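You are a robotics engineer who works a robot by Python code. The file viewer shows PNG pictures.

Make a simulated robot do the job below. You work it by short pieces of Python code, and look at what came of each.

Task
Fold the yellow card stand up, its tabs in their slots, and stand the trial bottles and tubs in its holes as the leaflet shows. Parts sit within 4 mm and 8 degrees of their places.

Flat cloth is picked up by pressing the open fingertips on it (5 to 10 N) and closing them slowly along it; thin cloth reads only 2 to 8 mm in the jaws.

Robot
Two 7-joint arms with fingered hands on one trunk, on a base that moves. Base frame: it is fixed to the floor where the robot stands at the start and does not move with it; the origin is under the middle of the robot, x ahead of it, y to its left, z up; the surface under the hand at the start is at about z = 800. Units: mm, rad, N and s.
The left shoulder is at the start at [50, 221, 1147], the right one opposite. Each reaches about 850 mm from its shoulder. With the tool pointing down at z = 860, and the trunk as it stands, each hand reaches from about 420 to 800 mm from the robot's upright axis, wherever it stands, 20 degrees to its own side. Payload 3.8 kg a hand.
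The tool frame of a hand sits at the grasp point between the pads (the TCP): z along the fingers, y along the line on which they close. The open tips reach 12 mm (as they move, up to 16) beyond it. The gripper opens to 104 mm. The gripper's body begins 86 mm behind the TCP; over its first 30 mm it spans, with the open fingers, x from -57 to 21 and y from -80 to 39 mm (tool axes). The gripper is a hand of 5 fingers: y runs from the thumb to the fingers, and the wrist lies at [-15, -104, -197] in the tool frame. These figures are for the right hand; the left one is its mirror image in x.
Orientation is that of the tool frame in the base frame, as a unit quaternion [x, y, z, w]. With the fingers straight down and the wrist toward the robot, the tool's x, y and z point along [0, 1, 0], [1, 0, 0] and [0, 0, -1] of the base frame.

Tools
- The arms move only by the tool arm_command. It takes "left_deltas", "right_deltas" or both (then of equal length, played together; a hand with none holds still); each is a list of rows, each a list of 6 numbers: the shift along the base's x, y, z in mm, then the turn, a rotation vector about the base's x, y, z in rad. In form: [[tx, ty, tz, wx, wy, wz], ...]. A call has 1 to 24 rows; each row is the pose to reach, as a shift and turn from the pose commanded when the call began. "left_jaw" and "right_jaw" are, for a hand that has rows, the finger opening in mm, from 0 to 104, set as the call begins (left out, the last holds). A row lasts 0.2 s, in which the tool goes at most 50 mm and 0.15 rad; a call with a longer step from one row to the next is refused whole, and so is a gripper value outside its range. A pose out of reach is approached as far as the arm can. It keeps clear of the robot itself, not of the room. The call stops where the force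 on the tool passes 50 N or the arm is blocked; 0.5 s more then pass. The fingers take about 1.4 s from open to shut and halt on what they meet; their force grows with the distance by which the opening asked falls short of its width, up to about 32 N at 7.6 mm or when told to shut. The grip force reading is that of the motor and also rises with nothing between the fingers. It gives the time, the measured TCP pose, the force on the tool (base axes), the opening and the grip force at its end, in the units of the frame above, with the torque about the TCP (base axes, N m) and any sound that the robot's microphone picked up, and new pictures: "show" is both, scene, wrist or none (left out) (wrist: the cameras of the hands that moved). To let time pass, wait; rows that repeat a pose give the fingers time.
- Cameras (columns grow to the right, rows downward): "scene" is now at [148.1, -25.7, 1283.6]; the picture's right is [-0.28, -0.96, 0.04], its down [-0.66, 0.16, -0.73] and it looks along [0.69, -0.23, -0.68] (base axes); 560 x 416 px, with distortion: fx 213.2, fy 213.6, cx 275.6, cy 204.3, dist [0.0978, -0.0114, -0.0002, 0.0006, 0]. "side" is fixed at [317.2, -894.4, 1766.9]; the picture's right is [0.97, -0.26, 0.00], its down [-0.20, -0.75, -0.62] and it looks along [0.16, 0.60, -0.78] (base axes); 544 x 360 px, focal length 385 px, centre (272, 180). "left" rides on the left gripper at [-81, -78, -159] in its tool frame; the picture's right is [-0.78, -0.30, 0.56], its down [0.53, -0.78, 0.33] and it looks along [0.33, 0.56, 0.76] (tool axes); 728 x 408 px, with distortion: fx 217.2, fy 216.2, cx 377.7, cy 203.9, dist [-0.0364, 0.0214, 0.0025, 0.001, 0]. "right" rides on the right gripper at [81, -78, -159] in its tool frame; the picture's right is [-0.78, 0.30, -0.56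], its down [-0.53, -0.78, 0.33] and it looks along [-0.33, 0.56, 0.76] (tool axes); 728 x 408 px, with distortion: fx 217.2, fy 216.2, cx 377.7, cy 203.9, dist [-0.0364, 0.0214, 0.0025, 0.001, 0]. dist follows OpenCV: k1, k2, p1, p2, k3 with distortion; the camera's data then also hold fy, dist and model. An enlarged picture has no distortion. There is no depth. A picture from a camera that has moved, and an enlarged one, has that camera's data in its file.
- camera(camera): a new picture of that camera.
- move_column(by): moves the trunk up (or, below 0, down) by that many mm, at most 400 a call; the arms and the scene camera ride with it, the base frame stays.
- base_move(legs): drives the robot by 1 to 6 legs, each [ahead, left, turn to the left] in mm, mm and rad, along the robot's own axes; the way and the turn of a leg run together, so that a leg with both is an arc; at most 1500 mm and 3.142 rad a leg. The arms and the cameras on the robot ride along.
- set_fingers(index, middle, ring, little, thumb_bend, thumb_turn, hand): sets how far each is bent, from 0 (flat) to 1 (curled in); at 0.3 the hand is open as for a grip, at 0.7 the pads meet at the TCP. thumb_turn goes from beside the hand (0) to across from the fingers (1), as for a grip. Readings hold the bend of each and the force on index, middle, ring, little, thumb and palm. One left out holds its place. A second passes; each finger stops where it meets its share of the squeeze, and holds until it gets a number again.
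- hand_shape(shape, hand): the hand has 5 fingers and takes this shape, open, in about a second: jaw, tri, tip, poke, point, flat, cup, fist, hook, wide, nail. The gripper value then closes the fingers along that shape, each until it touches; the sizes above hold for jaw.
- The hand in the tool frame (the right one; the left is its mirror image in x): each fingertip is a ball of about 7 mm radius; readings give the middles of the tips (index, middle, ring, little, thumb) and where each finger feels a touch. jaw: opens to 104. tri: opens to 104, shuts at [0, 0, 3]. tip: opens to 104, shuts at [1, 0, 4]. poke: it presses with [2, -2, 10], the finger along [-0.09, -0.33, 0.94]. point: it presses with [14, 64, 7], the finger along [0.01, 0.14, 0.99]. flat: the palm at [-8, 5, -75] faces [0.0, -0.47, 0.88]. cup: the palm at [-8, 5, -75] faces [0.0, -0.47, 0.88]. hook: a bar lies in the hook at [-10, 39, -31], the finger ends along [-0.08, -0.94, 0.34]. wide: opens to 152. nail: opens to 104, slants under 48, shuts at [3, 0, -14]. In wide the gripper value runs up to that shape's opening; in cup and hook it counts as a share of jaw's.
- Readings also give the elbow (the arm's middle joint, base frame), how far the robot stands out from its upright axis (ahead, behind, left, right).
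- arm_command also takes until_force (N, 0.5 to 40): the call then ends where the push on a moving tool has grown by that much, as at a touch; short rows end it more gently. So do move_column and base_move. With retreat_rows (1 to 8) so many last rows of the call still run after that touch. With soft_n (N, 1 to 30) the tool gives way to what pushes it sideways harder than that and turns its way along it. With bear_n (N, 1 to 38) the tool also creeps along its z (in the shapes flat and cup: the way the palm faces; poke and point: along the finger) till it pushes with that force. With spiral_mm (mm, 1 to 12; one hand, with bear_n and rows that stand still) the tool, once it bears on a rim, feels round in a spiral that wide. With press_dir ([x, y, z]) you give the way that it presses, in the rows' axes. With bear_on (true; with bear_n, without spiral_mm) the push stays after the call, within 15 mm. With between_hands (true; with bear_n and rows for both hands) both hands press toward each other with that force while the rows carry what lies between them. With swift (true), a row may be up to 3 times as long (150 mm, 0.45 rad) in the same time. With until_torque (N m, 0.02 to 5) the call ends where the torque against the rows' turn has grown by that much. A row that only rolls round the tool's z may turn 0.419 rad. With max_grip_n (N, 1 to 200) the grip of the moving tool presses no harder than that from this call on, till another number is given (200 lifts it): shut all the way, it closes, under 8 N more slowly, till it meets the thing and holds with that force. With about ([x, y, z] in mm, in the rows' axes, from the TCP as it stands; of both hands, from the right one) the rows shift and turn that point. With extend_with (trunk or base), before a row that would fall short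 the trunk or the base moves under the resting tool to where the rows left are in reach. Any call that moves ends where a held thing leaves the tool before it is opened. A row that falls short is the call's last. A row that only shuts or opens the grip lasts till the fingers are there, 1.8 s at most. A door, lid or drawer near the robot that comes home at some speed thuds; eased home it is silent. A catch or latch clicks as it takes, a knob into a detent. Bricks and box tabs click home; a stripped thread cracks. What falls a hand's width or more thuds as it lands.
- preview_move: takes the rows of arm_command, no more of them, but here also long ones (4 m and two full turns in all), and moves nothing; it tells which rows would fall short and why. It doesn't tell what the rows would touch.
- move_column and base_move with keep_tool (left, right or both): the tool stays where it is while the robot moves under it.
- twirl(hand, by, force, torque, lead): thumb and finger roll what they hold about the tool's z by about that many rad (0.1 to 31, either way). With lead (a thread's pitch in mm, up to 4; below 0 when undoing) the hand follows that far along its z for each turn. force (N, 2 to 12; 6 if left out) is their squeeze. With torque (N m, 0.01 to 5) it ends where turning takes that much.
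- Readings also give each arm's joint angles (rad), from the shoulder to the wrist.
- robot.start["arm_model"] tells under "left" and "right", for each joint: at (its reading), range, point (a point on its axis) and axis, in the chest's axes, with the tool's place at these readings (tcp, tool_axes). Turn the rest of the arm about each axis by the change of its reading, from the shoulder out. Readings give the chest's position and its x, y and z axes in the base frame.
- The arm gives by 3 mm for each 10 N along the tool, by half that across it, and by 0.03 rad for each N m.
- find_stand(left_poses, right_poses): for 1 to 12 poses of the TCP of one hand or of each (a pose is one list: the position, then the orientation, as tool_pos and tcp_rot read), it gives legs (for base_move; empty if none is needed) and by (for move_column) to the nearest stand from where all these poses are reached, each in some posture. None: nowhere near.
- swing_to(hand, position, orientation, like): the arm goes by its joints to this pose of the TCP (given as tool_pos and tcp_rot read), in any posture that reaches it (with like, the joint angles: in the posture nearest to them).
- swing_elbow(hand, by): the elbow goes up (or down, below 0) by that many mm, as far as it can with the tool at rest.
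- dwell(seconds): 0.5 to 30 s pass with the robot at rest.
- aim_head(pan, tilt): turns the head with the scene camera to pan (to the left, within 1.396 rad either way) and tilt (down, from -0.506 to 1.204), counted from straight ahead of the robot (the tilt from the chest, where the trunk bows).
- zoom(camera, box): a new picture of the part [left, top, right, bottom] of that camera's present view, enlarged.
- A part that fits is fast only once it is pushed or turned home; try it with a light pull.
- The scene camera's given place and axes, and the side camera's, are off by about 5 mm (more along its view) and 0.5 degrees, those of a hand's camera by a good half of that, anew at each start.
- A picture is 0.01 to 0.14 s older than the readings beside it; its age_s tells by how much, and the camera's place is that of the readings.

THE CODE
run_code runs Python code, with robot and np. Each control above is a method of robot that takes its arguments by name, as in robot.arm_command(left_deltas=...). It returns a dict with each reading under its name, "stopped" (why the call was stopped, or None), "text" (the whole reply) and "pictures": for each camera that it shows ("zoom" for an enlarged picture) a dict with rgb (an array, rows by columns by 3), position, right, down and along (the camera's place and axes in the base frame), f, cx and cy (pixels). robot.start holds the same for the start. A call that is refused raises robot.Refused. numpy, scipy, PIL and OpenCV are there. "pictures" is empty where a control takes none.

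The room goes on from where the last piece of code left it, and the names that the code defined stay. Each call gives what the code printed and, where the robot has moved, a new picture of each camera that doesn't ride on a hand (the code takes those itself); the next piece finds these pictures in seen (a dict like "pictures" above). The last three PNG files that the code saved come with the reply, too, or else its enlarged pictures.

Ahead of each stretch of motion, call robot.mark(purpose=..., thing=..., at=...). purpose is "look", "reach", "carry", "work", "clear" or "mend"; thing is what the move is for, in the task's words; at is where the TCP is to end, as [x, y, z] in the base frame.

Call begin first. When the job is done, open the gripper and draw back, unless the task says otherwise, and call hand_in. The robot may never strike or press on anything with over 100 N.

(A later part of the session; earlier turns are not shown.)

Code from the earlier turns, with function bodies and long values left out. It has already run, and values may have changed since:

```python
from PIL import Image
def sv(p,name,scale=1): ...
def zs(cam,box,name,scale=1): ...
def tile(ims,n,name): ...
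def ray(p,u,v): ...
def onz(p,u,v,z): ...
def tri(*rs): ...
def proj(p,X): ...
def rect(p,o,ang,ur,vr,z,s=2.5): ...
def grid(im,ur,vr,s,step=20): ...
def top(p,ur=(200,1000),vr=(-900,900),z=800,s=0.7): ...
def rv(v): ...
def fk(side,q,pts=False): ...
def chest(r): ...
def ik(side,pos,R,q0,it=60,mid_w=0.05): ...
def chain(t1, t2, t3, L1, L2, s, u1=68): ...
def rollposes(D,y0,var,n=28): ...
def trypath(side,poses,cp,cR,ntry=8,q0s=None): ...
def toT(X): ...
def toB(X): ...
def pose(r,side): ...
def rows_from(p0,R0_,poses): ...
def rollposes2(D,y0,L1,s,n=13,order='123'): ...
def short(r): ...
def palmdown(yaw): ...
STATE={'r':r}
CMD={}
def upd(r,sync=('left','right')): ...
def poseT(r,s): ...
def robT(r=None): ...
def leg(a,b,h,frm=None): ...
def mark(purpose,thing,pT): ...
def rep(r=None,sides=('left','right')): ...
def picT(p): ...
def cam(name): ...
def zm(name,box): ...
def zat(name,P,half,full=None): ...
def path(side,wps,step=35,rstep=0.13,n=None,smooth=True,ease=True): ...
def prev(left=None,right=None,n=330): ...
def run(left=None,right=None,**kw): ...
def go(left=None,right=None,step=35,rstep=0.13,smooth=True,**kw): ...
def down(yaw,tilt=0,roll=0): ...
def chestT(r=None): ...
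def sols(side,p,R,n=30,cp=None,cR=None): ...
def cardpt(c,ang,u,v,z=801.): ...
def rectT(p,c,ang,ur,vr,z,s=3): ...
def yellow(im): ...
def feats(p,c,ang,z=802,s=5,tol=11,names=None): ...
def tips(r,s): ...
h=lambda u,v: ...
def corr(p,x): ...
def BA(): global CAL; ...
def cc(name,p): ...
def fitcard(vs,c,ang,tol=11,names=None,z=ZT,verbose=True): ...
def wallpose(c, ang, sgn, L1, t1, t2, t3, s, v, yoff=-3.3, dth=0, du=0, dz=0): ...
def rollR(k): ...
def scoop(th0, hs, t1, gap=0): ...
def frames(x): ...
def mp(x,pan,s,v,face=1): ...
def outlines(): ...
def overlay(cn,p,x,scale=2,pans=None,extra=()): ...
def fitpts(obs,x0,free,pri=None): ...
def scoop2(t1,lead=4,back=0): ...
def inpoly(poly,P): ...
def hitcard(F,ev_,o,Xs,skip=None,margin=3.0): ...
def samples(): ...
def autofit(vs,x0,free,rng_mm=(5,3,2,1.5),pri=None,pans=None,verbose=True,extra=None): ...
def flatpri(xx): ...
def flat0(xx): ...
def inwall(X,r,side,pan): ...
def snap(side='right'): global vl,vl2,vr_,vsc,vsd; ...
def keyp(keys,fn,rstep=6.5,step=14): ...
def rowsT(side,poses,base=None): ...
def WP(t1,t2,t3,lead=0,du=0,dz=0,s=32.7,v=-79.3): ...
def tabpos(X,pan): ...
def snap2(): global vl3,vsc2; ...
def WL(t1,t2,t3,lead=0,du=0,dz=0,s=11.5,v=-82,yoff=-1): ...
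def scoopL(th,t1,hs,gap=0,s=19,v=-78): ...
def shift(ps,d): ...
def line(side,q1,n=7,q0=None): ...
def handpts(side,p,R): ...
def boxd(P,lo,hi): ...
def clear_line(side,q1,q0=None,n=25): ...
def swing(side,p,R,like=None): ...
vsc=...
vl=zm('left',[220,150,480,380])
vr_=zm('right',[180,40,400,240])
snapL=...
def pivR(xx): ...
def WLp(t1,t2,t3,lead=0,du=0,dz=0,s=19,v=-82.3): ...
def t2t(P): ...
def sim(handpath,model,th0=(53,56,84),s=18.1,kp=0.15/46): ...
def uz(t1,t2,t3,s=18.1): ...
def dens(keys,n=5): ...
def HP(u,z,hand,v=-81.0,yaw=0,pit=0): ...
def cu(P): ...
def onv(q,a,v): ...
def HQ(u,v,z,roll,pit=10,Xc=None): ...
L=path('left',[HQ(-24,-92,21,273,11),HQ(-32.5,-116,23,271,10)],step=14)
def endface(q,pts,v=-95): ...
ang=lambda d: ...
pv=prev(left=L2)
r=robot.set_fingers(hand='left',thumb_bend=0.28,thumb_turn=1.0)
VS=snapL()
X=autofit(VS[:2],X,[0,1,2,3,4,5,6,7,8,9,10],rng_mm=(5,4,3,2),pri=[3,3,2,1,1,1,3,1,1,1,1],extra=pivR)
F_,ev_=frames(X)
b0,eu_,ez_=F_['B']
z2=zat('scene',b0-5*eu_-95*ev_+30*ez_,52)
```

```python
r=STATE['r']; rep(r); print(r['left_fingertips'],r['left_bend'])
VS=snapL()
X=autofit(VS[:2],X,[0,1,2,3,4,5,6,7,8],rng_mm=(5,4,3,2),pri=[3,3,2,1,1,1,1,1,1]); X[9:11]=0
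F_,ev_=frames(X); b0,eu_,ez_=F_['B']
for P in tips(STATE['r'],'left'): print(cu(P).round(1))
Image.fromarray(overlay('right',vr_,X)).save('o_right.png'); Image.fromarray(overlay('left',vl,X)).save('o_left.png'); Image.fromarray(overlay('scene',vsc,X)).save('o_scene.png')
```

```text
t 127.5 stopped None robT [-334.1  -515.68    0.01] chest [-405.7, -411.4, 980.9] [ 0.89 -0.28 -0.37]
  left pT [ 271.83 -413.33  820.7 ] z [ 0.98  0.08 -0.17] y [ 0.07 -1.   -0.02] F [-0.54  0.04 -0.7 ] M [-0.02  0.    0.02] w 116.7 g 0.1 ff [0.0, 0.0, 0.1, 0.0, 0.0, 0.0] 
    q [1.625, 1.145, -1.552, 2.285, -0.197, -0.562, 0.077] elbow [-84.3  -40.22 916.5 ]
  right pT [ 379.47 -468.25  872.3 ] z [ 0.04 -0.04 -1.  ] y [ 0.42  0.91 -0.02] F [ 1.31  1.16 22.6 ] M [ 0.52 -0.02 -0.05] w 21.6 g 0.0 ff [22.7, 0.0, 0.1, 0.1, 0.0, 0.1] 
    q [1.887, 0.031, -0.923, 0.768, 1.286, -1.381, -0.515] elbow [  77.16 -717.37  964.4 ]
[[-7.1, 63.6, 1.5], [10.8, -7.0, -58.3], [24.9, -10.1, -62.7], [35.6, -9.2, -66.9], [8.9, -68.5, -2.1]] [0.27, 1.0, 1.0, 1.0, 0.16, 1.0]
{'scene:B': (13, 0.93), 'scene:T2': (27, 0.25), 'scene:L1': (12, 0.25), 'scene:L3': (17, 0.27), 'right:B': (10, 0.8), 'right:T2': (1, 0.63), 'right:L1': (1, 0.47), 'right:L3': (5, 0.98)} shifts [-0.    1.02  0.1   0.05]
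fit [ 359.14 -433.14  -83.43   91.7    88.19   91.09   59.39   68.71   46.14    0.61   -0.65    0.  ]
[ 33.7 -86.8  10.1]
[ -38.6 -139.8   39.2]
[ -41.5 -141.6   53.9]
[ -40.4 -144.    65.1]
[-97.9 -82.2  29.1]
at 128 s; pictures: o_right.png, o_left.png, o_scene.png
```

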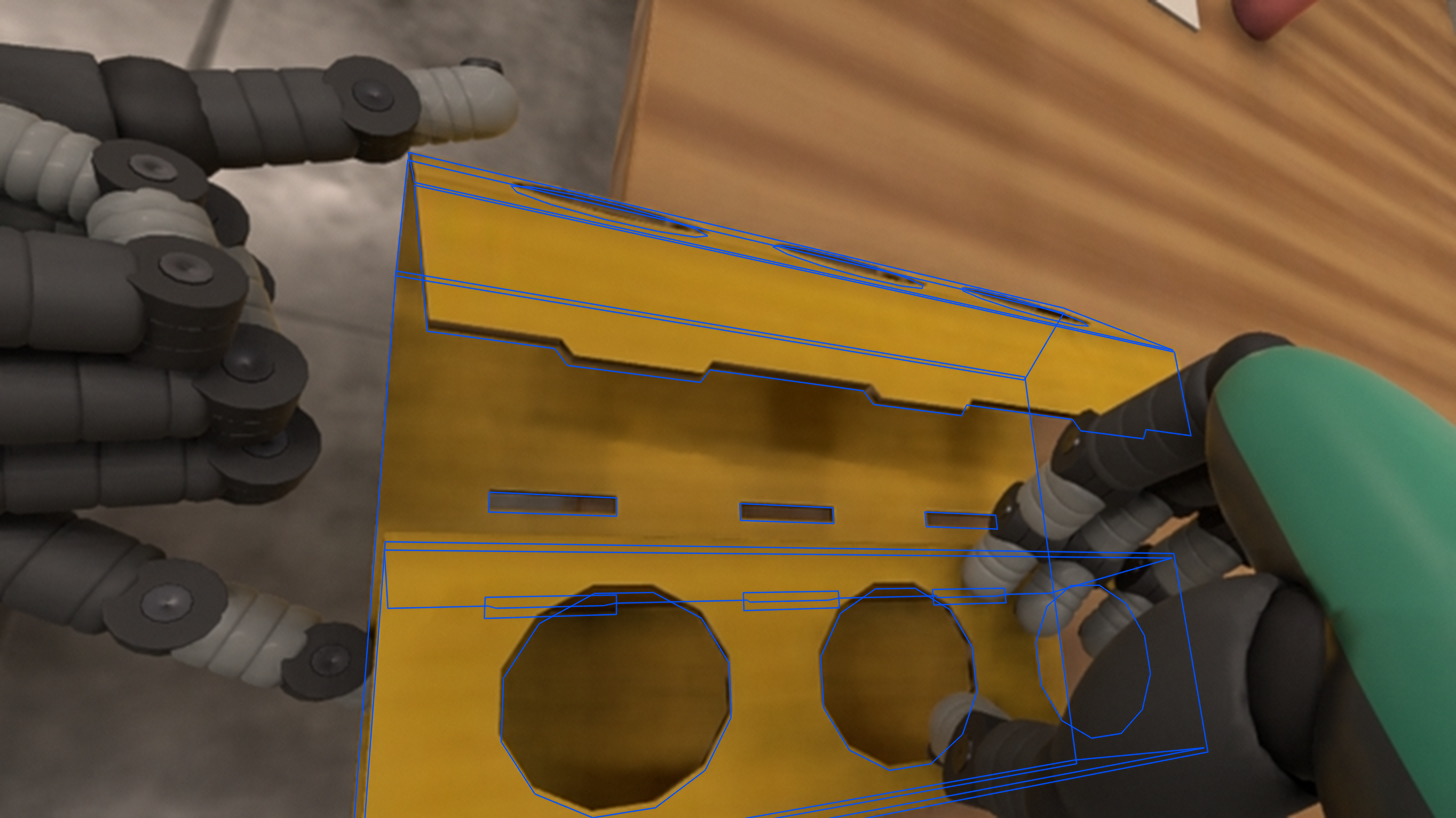

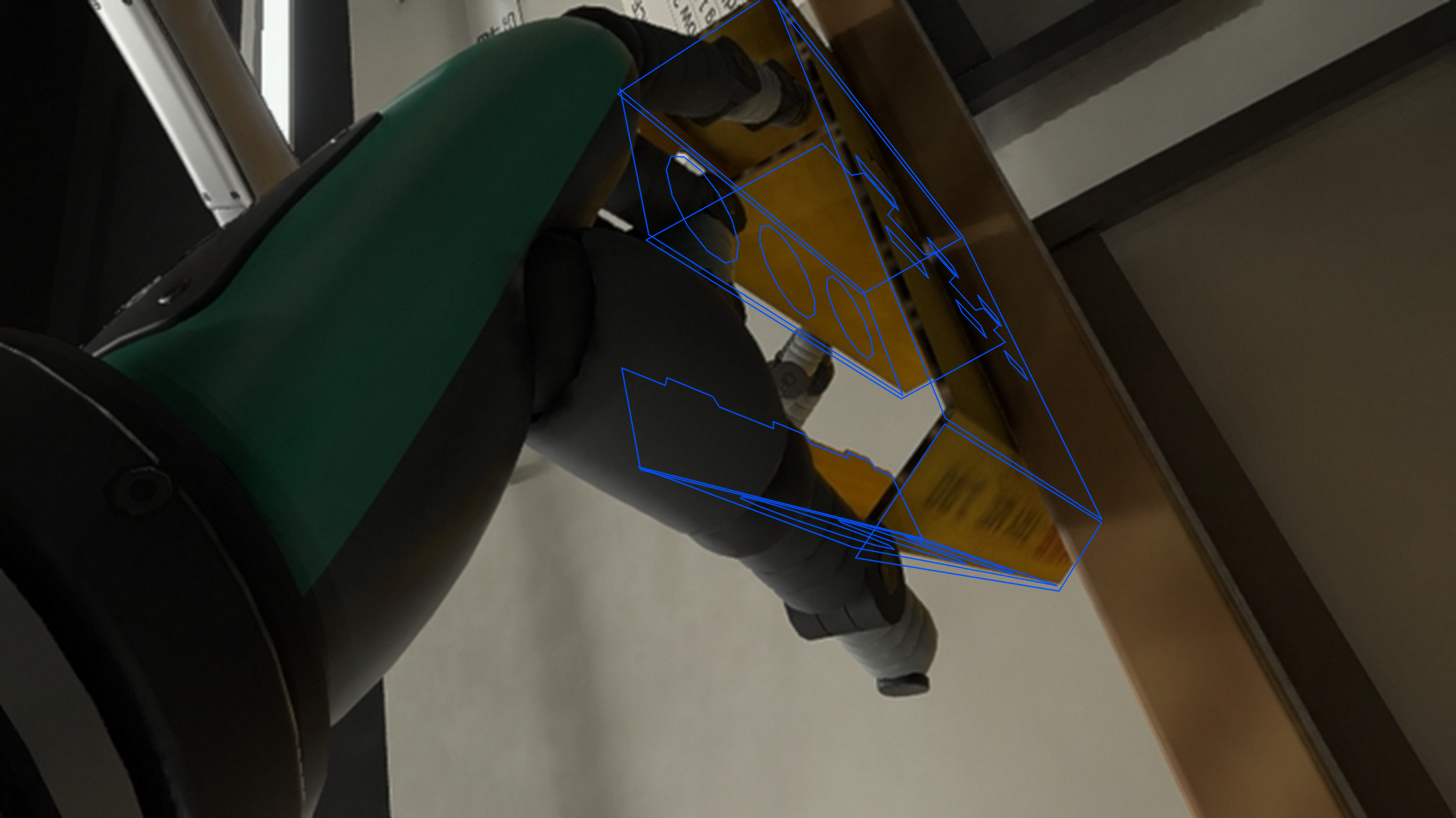

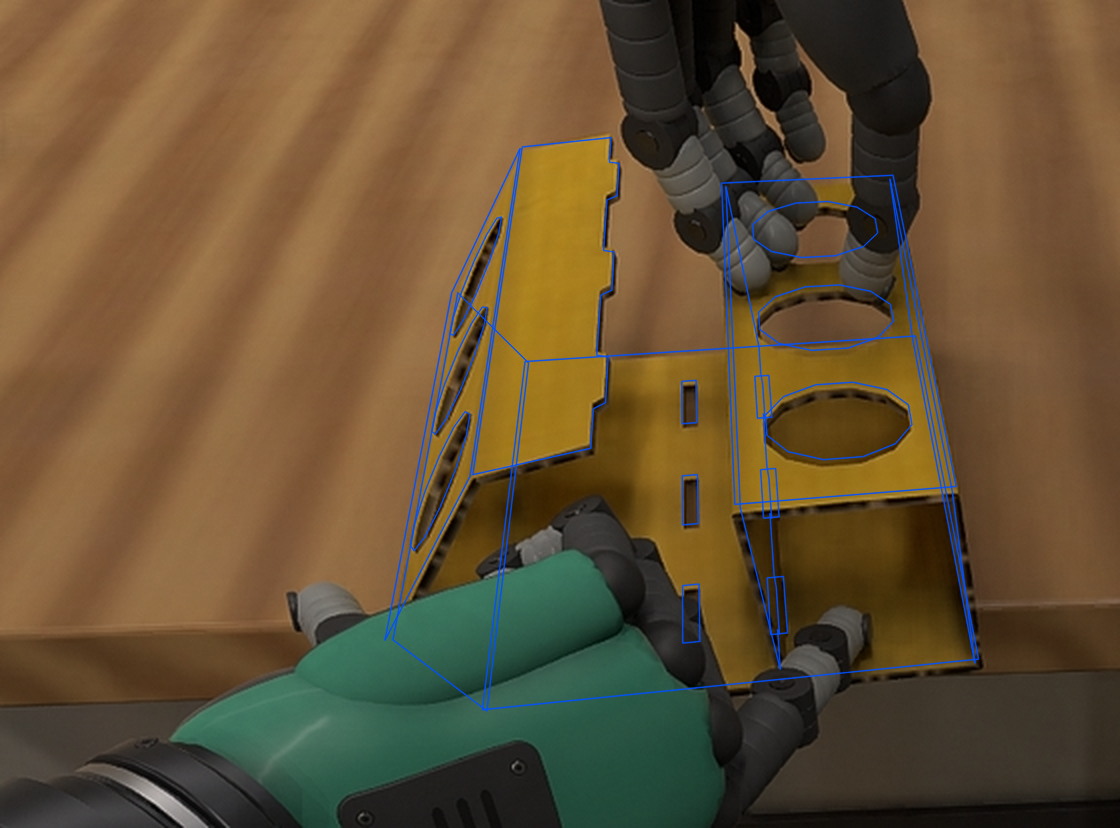

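```python
Xh=X.copy(); Xh[0]=358.5; Xh[1]=-433.3
L=path('left',[HQ(-35.5,-82,21.7,274,4,Xc=Xh)],step=4,rstep=0.06)
pv=prev(left=L); print(len(L),pv)
if pv=='ok':
    mark('work','bend the low outer wall upright',L[-1][0])
    r=run(left=L); rep(r,('left',)); print(r['left_fingertips'],r['left_bend'],r.get('left_touch'))
    for P in tips(STATE['r'],'left'): print(cu(P).round(1))
    r=robot.set_fingers(hand='left',index=0.33,thumb_bend=0.52); STATE['r']=r; rep(r); print(r['left_fingertips'],r['left_bend'],r.get('left_touch'),r.get('right_still pressing with'))
    for P in tips(STATE['r'],'left'): print(cu(P).round(1))
    VS=snapL(); sv(vsc,'a.png',2); sv(vr_,'b.png',1); sv(vl,'c.png',2)
```

```text
2 ok
t 128.2 stopped None robT [-334.07 -515.78    0.01] chest [-405.4, -411.5, 980.8] [ 0.89 -0.28 -0.37]
  left pT [ 275.26 -407.06  823.  ] z [ 0.99  0.11 -0.07] y [ 0.11 -0.99 -0.07] F [ 0.32 -0.    0.4 ] M [-0.01 -0.   -0.01] w 116.7 g 0.1 ff [0.1, 0.0, 0.0, 0.0, 0.1, 0.1] 
    q [1.578, 1.136, -1.543, 2.29, -0.332, -0.623, 0.065] elbow [-84.43 -40.47 908.7 ]
[[-7.1, 63.6, 1.5], [10.8, -7.0, -58.3], [24.9, -10.1, -62.7], [35.6, -9.2, -66.9], [8.9, -68.5, -2.1]] [0.27, 1.0, 1.0, 1.0, 0.16, 1.0] None
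[ 27.4 -79.9   9.1]
[ -41.9 -137.7   36.3]
[ -44.  -141.    50.9]
[ -42.3 -144.5   61.8]
[-103.2  -81.2   34.9]
t 129.5 stopped None robT [-334.07 -515.78    0.01] chest [-405.8, -411.7, 980.9] [ 0.89 -0.28 -0.37]
  left pT [ 271.42 -409.15  823.7 ] z [ 0.99  0.1  -0.07] y [ 0.1  -0.99 -0.07] F [-1.81 -0.59  0.7 ] M [-0.03  0.03 -0.17] w 96.3 g 5.6 ff [7.0, 0.1, 0.0, 0.1, 4.7, 0.1] 
    q [1.574, 1.138, -1.543, 2.293, -0.339, -0.618, 0.068] elbow [-85.63 -40.33 912.2 ]
  right pT [ 380.3  -467.57  870.5 ] z [ 0.04 -0.04 -1.  ] y [ 0.42  0.91 -0.02] F [ 3.49  1.87 24.5 ] M [ 0.53 -0.04 -0.07] w 23.0 g 0.1 ff [23.5, 0.0, 0.0, 0.0, 0.1, 0.0] 
    q [1.885, 0.031, -0.923, 0.768, 1.286, -1.377, -0.513] elbow [  79.02 -717.6   962.1 ]
[[-6.7, 57.4, 2.2], [10.8, -7.0, -58.3], [24.9, -10.1, -62.7], [35.6, -9.2, -66.9], [7.8, -53.3, 1.7]] [0.31, 1.0, 1.0, 1.0, 0.38, 1.0] [[-7.0, 47.9, -7.1], None, None, None, [2.1, -48.0, -8.7]] 24
[ 22.9 -83.6  10.6]
[ -40.7 -141.7   36.8]
[ -42.8 -145.1   51.3]
[ -41.2 -148.6   62.2]
[-86.4 -81.3  33.1]
at 130 s; pictures: scene, side, a.png, b.png, c.png
```

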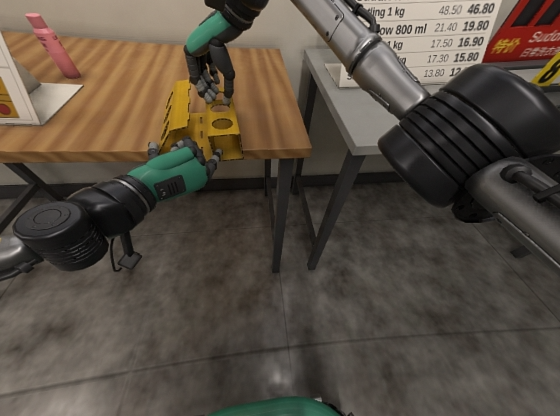

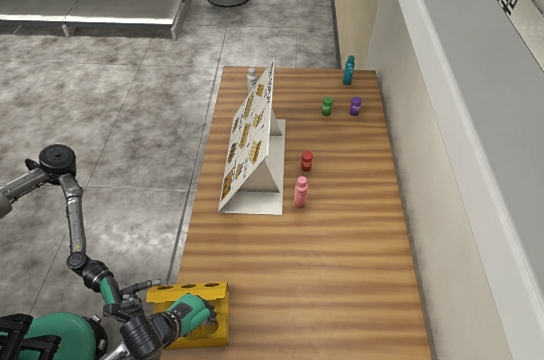

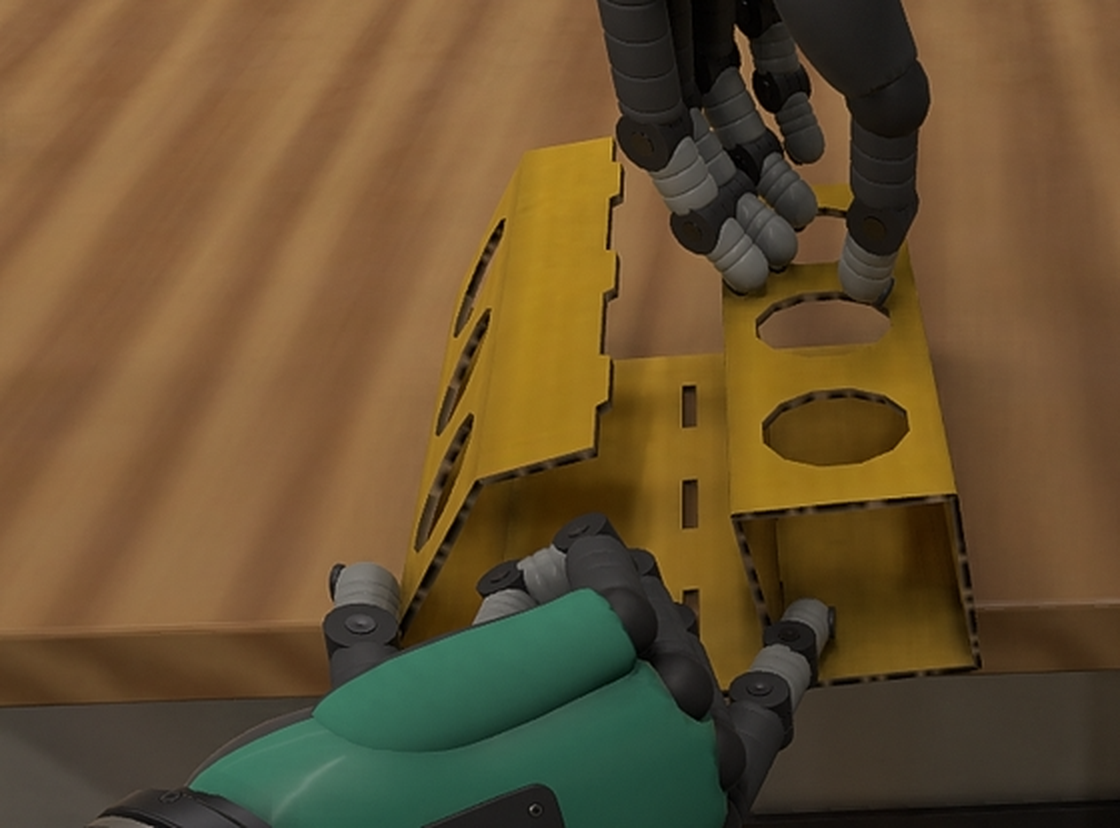

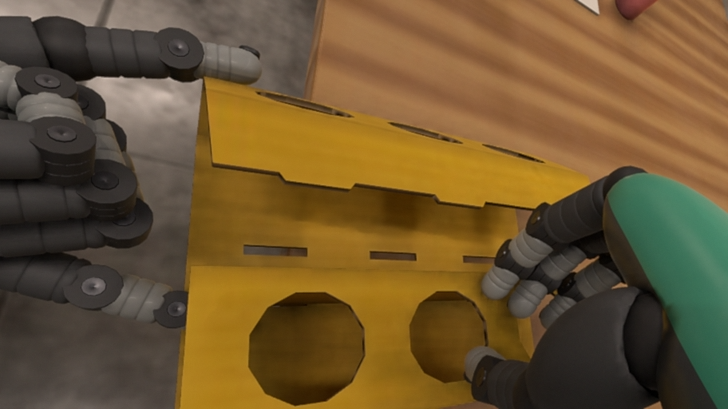

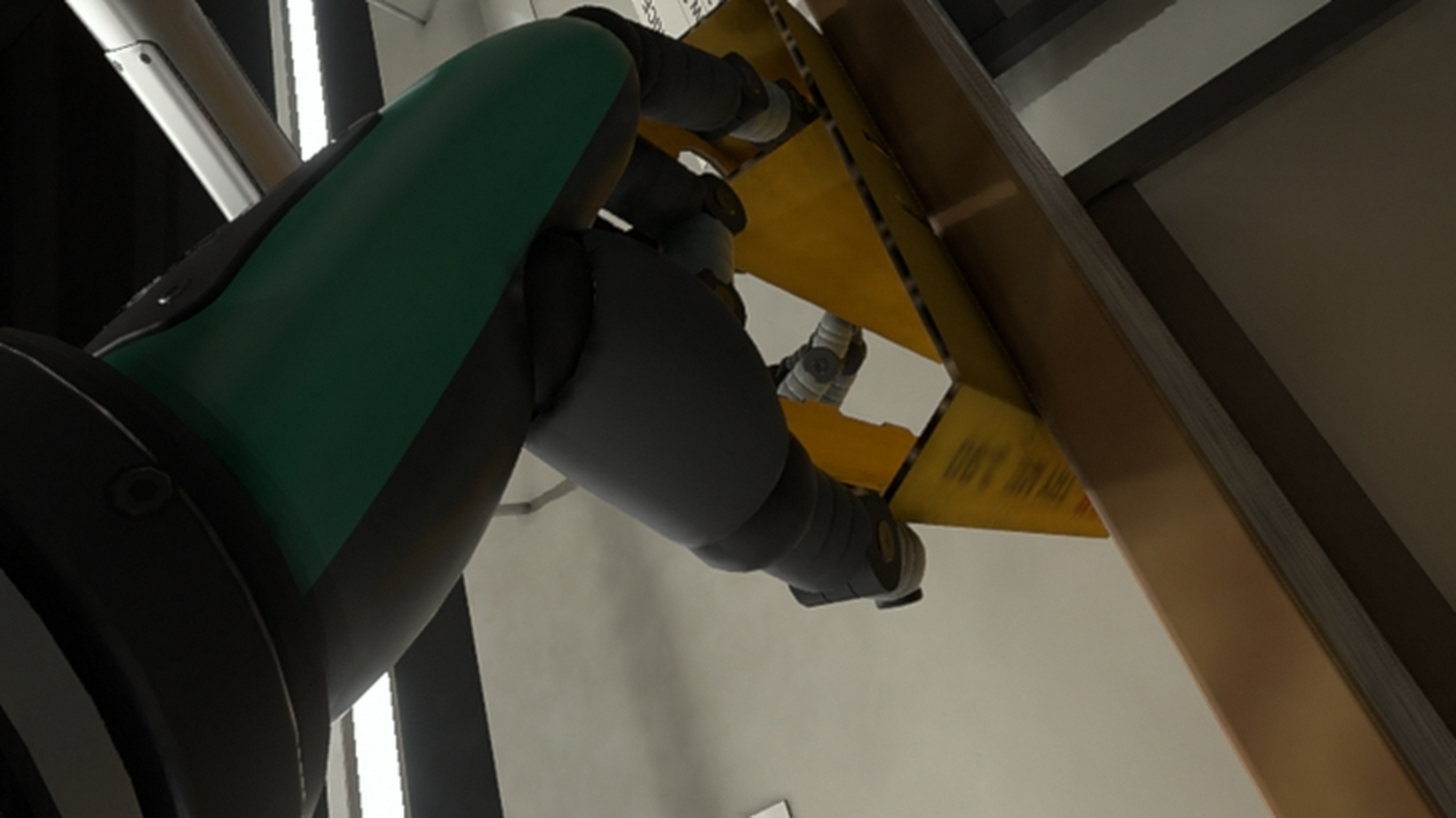

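```python
r=robot.dwell(seconds=0.5); STATE['r']=r; rep(r); print(r['text'])
for P in tips(STATE['r'],'left'): print(cu(P).round(1))
VS=snapL(); sv(vsc,'a.png',2); sv(vr_,'b.png',1); sv(vl,'c.png',2)
```

```text
t 130.0 stopped None robT [-334.1  -515.68    0.01] chest [-406.0, -411.6, 980.9] [ 0.89 -0.28 -0.37]
  left pT [ 271.17 -409.02  823.9 ] z [ 0.99  0.1  -0.07] y [ 0.1  -0.99 -0.07] F [-2.27 -2.73  1.3 ] M [ 0.01  0.08 -0.13] w 95.3 g 4.9 ff [6.2, 0.0, 0.0, 0.0, 3.6, 0.1] 
    q [1.574, 1.136, -1.543, 2.293, -0.339, -0.62, 0.066] elbow [-85.63 -40.33 912.2 ]
  right pT [ 380.33 -467.66  870.7 ] z [ 0.04 -0.04 -1.  ] y [ 0.42  0.91 -0.02] F [ 3.12  3.33 24.1 ] M [ 0.55 -0.04 -0.06] w 21.2 g 0.0 ff [23.9, 0.0, 0.0, 0.0, 0.0, 0.1] 
    q [1.885, 0.031, -0.922, 0.768, 1.286, -1.377, -0.513] elbow [  79.02 -717.6   962.1 ]
time_s: 130.0
left_tool_pos: [131.5, -472.8, 823.9]
left_tcp_rot: [0.723, -0.103, 0.681, 0.047]
left_contact_force: [-3.0, -1.9, 1.3]
left_mean force: [-2.06, -1.7, 1.53]
left_moment: [0.03, 0.07, -0.13]
left_width: 95.3
left_grasp_force: 4.9
left_shape: fingers
left_bend: [0.31, 1.0, 1.0, 1.0, 0.39, 1.0]
left_finger forces: [6.2, 0.0, 0.0, 0.0, 3.6, 0.1]
left_fingertips: [[-6.7, 57.4, 2.2], [10.8, -7.0, -58.3], [24.9, -10.1, -62.7], [35.6, -9.2, -66.9], [7.8, -51.5, 2.1]]
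left_touch: [[-8.4, 47.8, -7.2], -, -, -, [3.3, -47.4, -9.1]]
left_joint angles: [1.574, 1.136, -1.543, 2.293, -0.339, -0.62, 0.066]
left_elbow: [-93.9, -11.9, 912.2]
right_tool_pos: [217.2, -562.3, 870.7]
right_tcp_rot: [0.363, 0.931, -0.021, 0.023]
right_contact_force: [4.0, 2.2, 24.1]
right_mean force: [3.99, 1.26, 24.76]
right_still pressing with: 24
right_moment: [0.51, -0.21, -0.06]
right_width: 21.2
right_grasp_force: 0.0
right_shape: jaw
right_bend: [0.61, 0.62, 0.62, 0.62, 0.61, 1.0]
right_finger forces: [23.9, 0.0, 0.0, 0.0, 0.0, 0.1]
right_fingertips: [[6.3, 18.1, 4.8], [-10.9, 17.8, 4.4], [-28.3, 19.7, -0.2], [-41.6, 19.8, -12.2], [0.3, -19.3, 2.4]]
right_touch: [[8.6, 18.5, 12.1], -, -, -, -]
right_joint angles: [1.885, 0.031, -0.922, 0.768, 1.286, -1.377, -0.513]
right_elbow: [-146.6, -706.9, 962.1]
trunk travel left (down, up): [-72.0, 384.0]
robot x, y, heading: [-477.1, -387.2, -0.303]
stands out: [781.0, 361.0, 536.0, 359.0]
chest position: [-406.0, -411.6, 980.9]
chest axes: [[0.8864, -0.2767, -0.3711], [0.298, 0.9546, 0.0002], [0.3542, -0.1108, 0.9286]]
head pan, tilt: [-0.122, 0.497]
[ 22.7 -83.8  10.8]
[ -40.9 -142.    37. ]
[ -43.  -145.4   51.5]
[ -41.3 -148.9   62.4]
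[-84.8 -81.2  33.1]
at 130 s; pictures: scene, side, a.png, b.png, c.png
```

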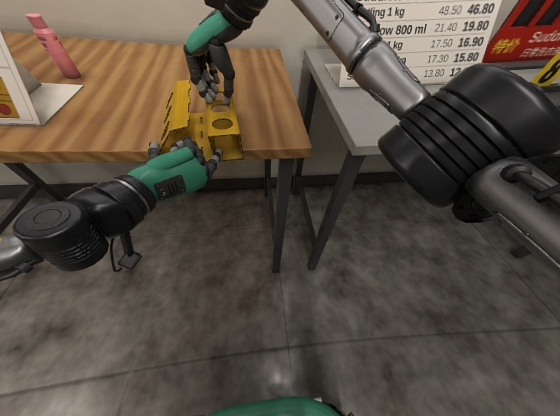

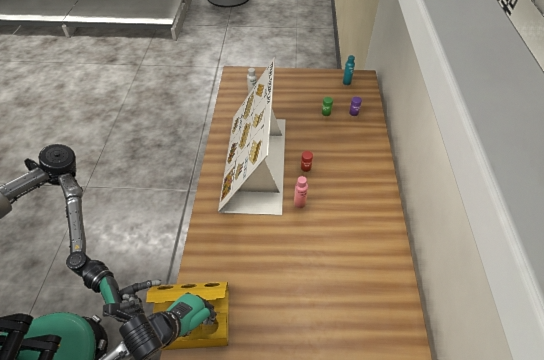

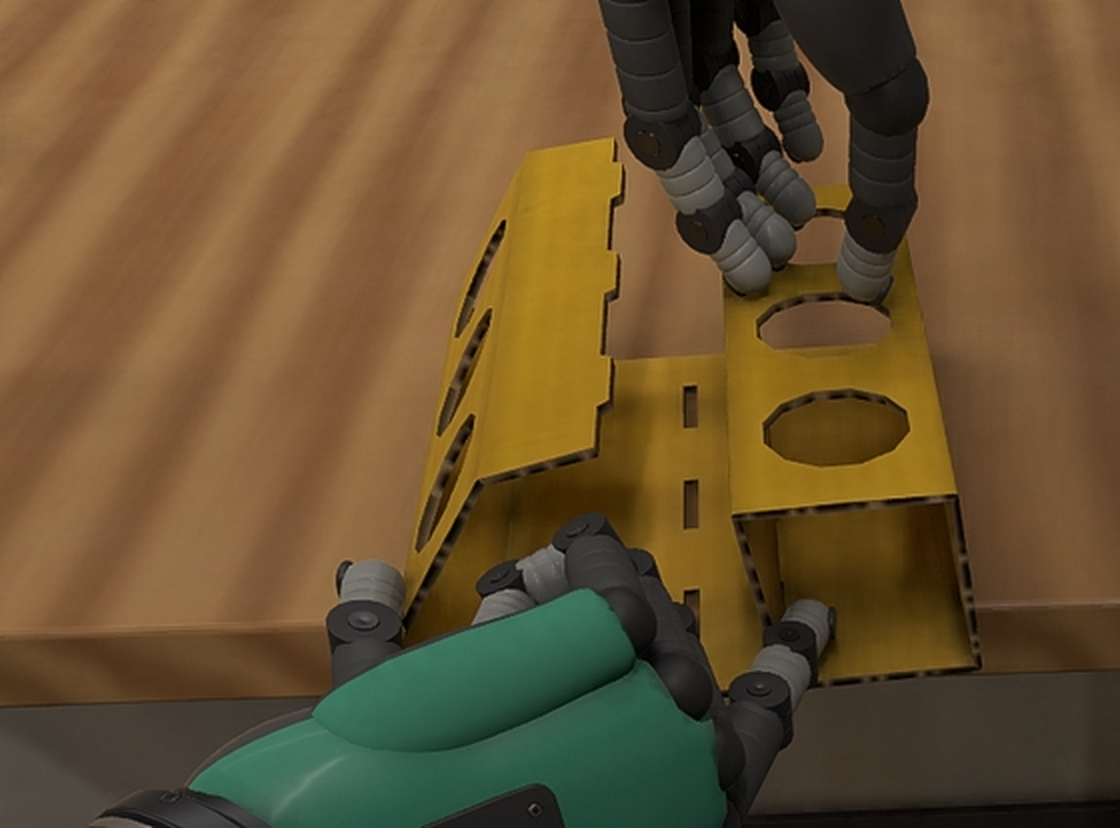

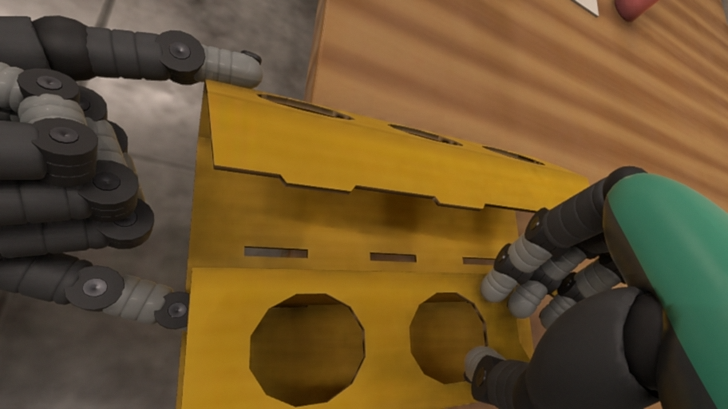

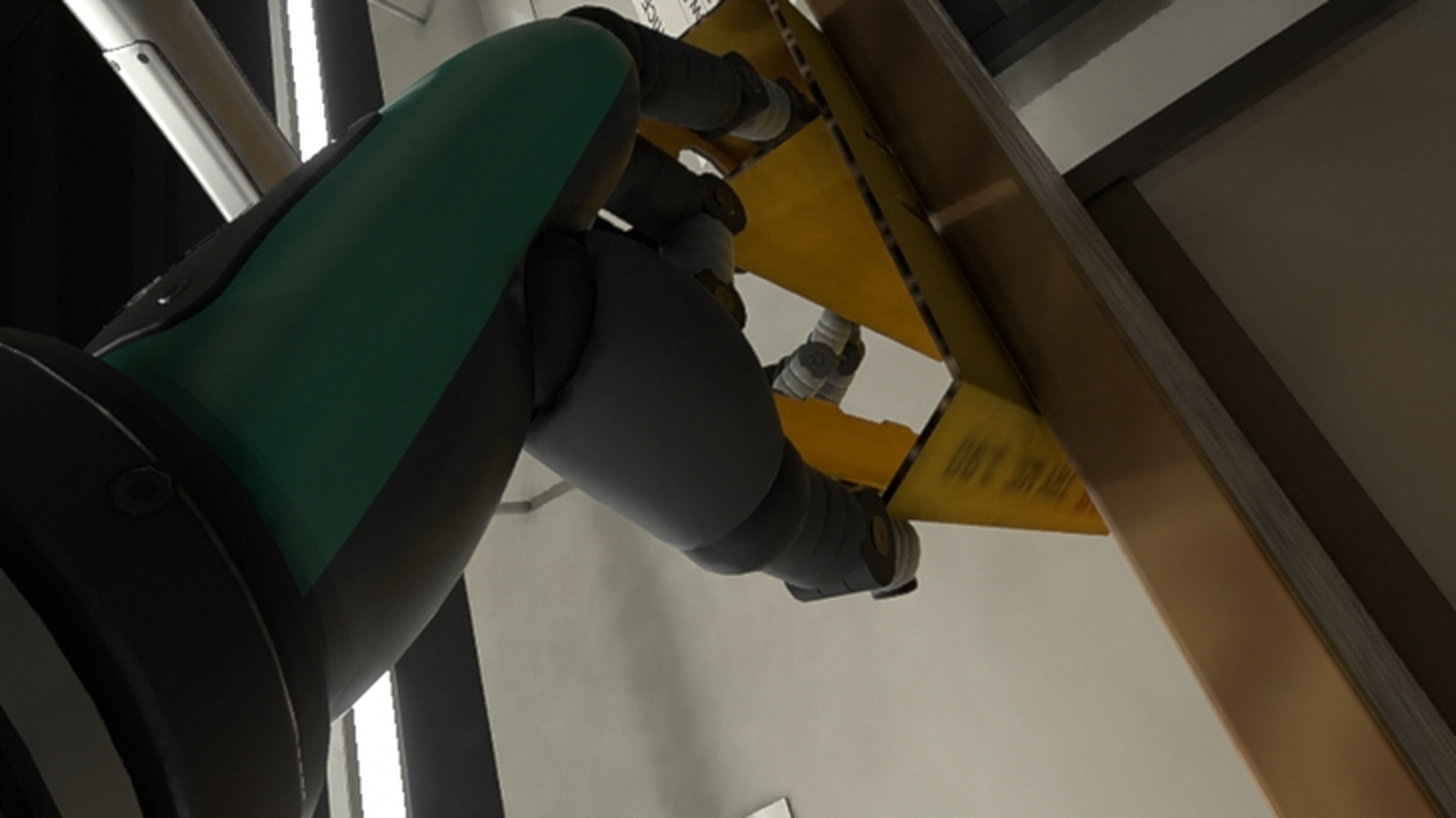

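```python
X=autofit(VS[:2],X,[0,1,2,3,4,5,6,7,8],rng_mm=(5,4,3,2),pri=[3,3,2,1,1,1,5,5,2]); X[9:11]=0
F_,ev_=frames(X); b0,eu_,ez_=F_['B']
for P in tips(STATE['r'],'left'): print(cu(P).round(1))
z2=zat('scene',b0-5*eu_-95*ev_+30*ez_,52); sv(z2,'a.png',2)
Image.fromarray(overlay('right',vr_,X)).save('o_right.png'); Image.fromarray(overlay('left',vl,X)).save('o_left.png')
```

```text
{'scene:B': (18, 1.2), 'scene:T2': (27, 0.38), 'scene:L1': (10, 0.34), 'scene:L3': (13, 0.6), 'right:B': (11, 0.22), 'right:T2': (2, 1.11), 'right:L1': (2, 0.37), 'right:L3': (4, 1.41)} shifts [-0.05  0.71  0.26  0.05]
fit [ 358.93 -434.08  -83.69   91.99   87.95   91.09   57.11   70.85   56.9     0.      0.      0.  ]
[ 22.2 -83.4  10.8]
[ -41.1 -141.8   37. ]
[ -43.2 -145.3   51.5]
[ -41.5 -148.7   62.4]
[-85.3 -81.3  33.1]
at 130 s; pictures: a.png, o_right.png, o_left.png
```

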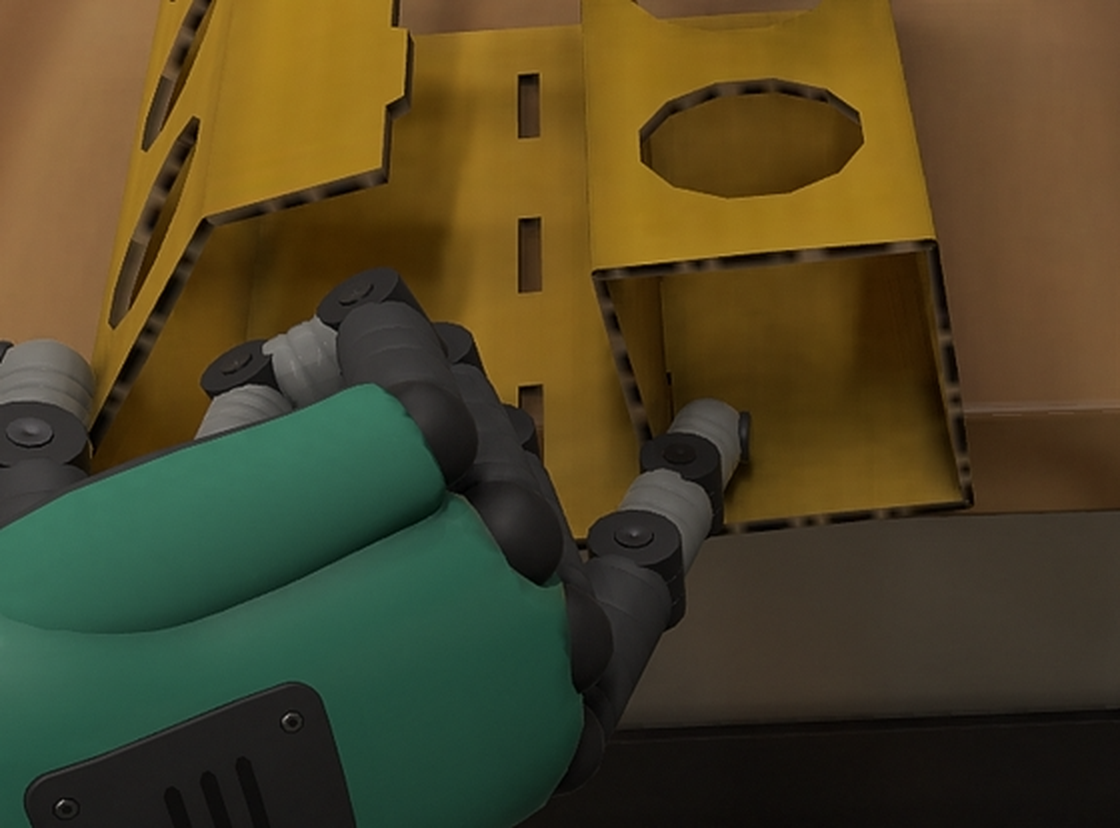

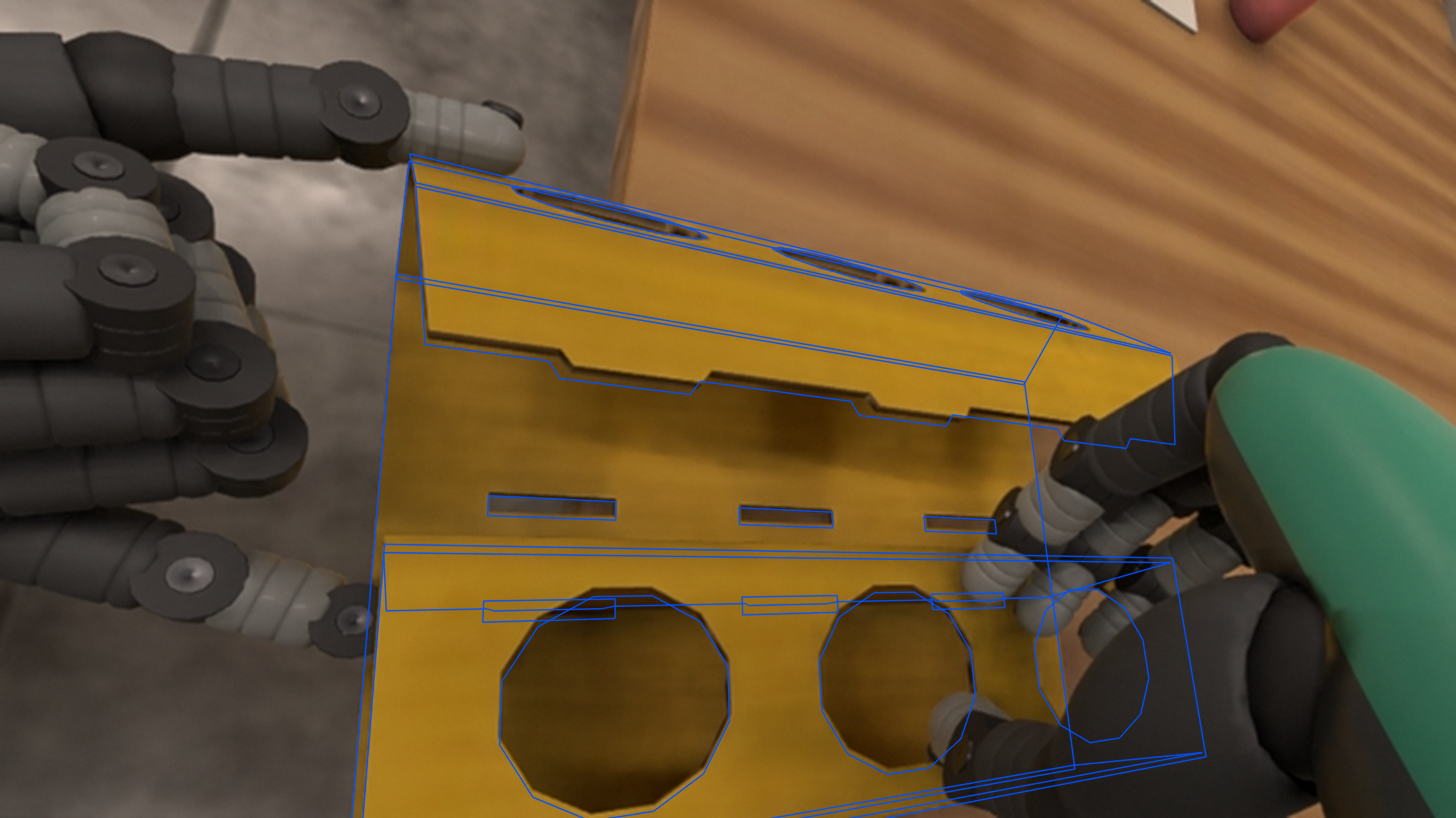

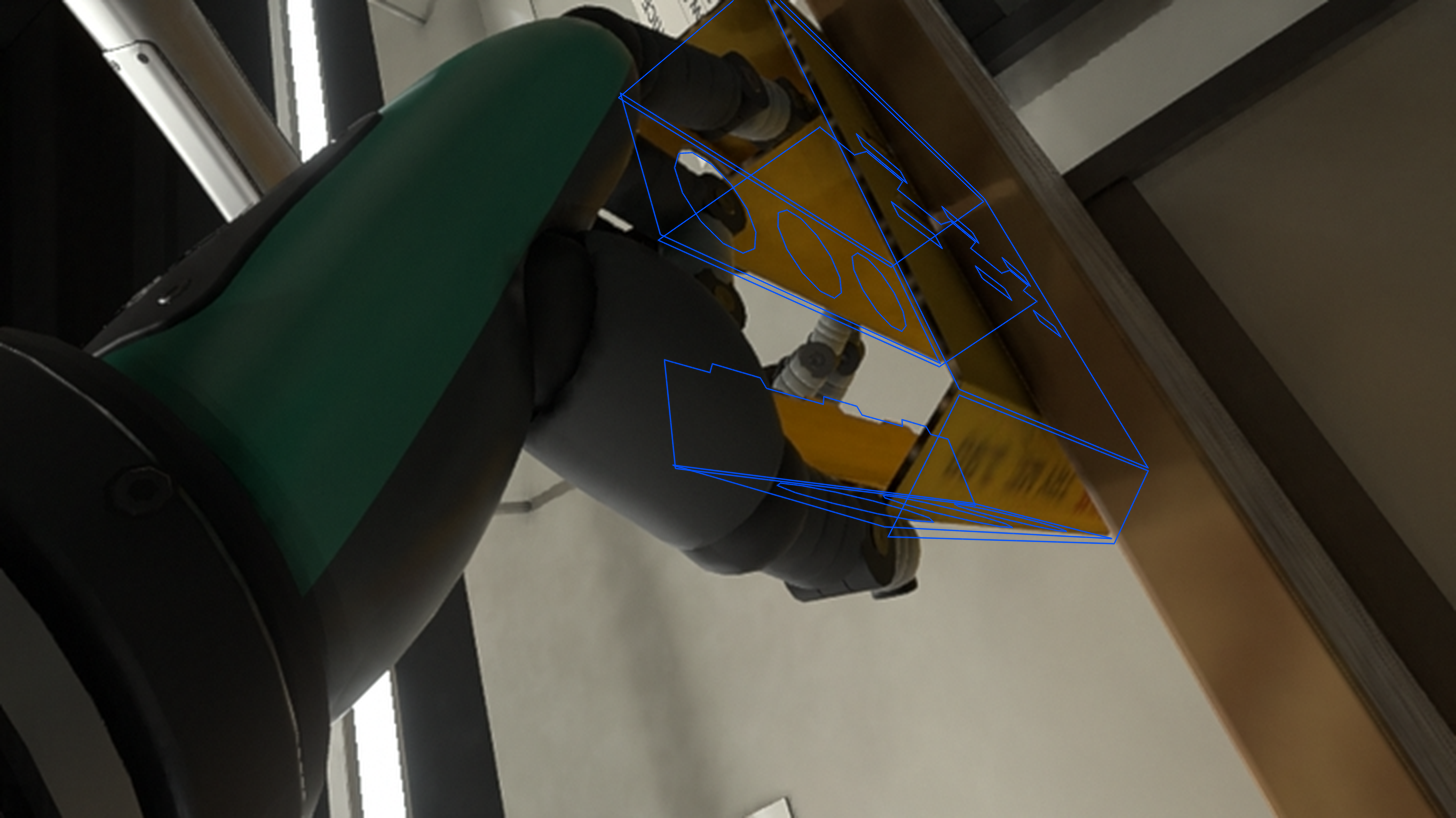

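```python
X[6:9]=[60,68,45]
mark('work','bend the low outer wall upright',CMD['left'][0])
r=robot.set_fingers(hand='left',index=0.38,thumb_bend=0.58); STATE['r']=r; rep(r); print(r['left_fingertips'],r['left_bend'],r.get('left_touch'),r.get('right_still pressing with'))
for P in tips(STATE['r'],'left'): print(cu(P).round(1))
VS=snapL(); sv(vsc,'a.png',2); sv(vr_,'b.png',1); sv(vl,'c.png',2)
```

```text
t 130.9 stopped None robT [-334.1  -515.68    0.01] chest [-406.0, -409.9, 981.0] [ 0.89 -0.28 -0.37]
  left pT [ 272.45 -406.5   824.  ] z [ 0.99  0.11 -0.06] y [ 0.11 -0.99 -0.08] F [-3.8   3.92  5.4 ] M [ 0.19  0.05 -0.05] w 92.5 g 7.1 ff [4.9, 0.0, 0.1, 0.0, 9.4, 0.0] 
    q [1.58, 1.14, -1.545, 2.295, -0.333, -0.627, 0.056] elbow [-85.61 -41.69 910.4 ]
  right pT [ 379.07 -467.02  870.3 ] z [ 0.04 -0.05 -1.  ] y [ 0.42  0.91 -0.02] F [ 4.06  1.74 23.4 ] M [ 0.5  -0.05 -0.07] w 22.6 g 0.0 ff [23.3, 0.1, 0.0, 0.0, 0.0, 0.1] 
    q [1.885, 0.031, -0.923, 0.768, 1.285, -1.377, -0.513] elbow [  79.02 -717.6   962.1 ]
[[-6.9, 62.1, 2.1], [10.8, -7.0, -58.3], [24.9, -10.1, -62.7], [35.6, -9.2, -66.9], [7.1, -44.6, 2.2]] [0.28, 1.0, 1.0, 1.0, 0.47, 1.0] [[-8.0, 51.8, -7.8], None, None, None, [3.3, -42.2, -1.2]] 24
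[ 24.4 -81.4  10. ]
[ -42.9 -140.4   36.9]
[ -44.9 -143.9   51.4]
[ -43.1 -147.4   62.3]
[-80.8 -80.2  32.3]
at 131 s; pictures: scene, side, a.png, b.png, c.png
```

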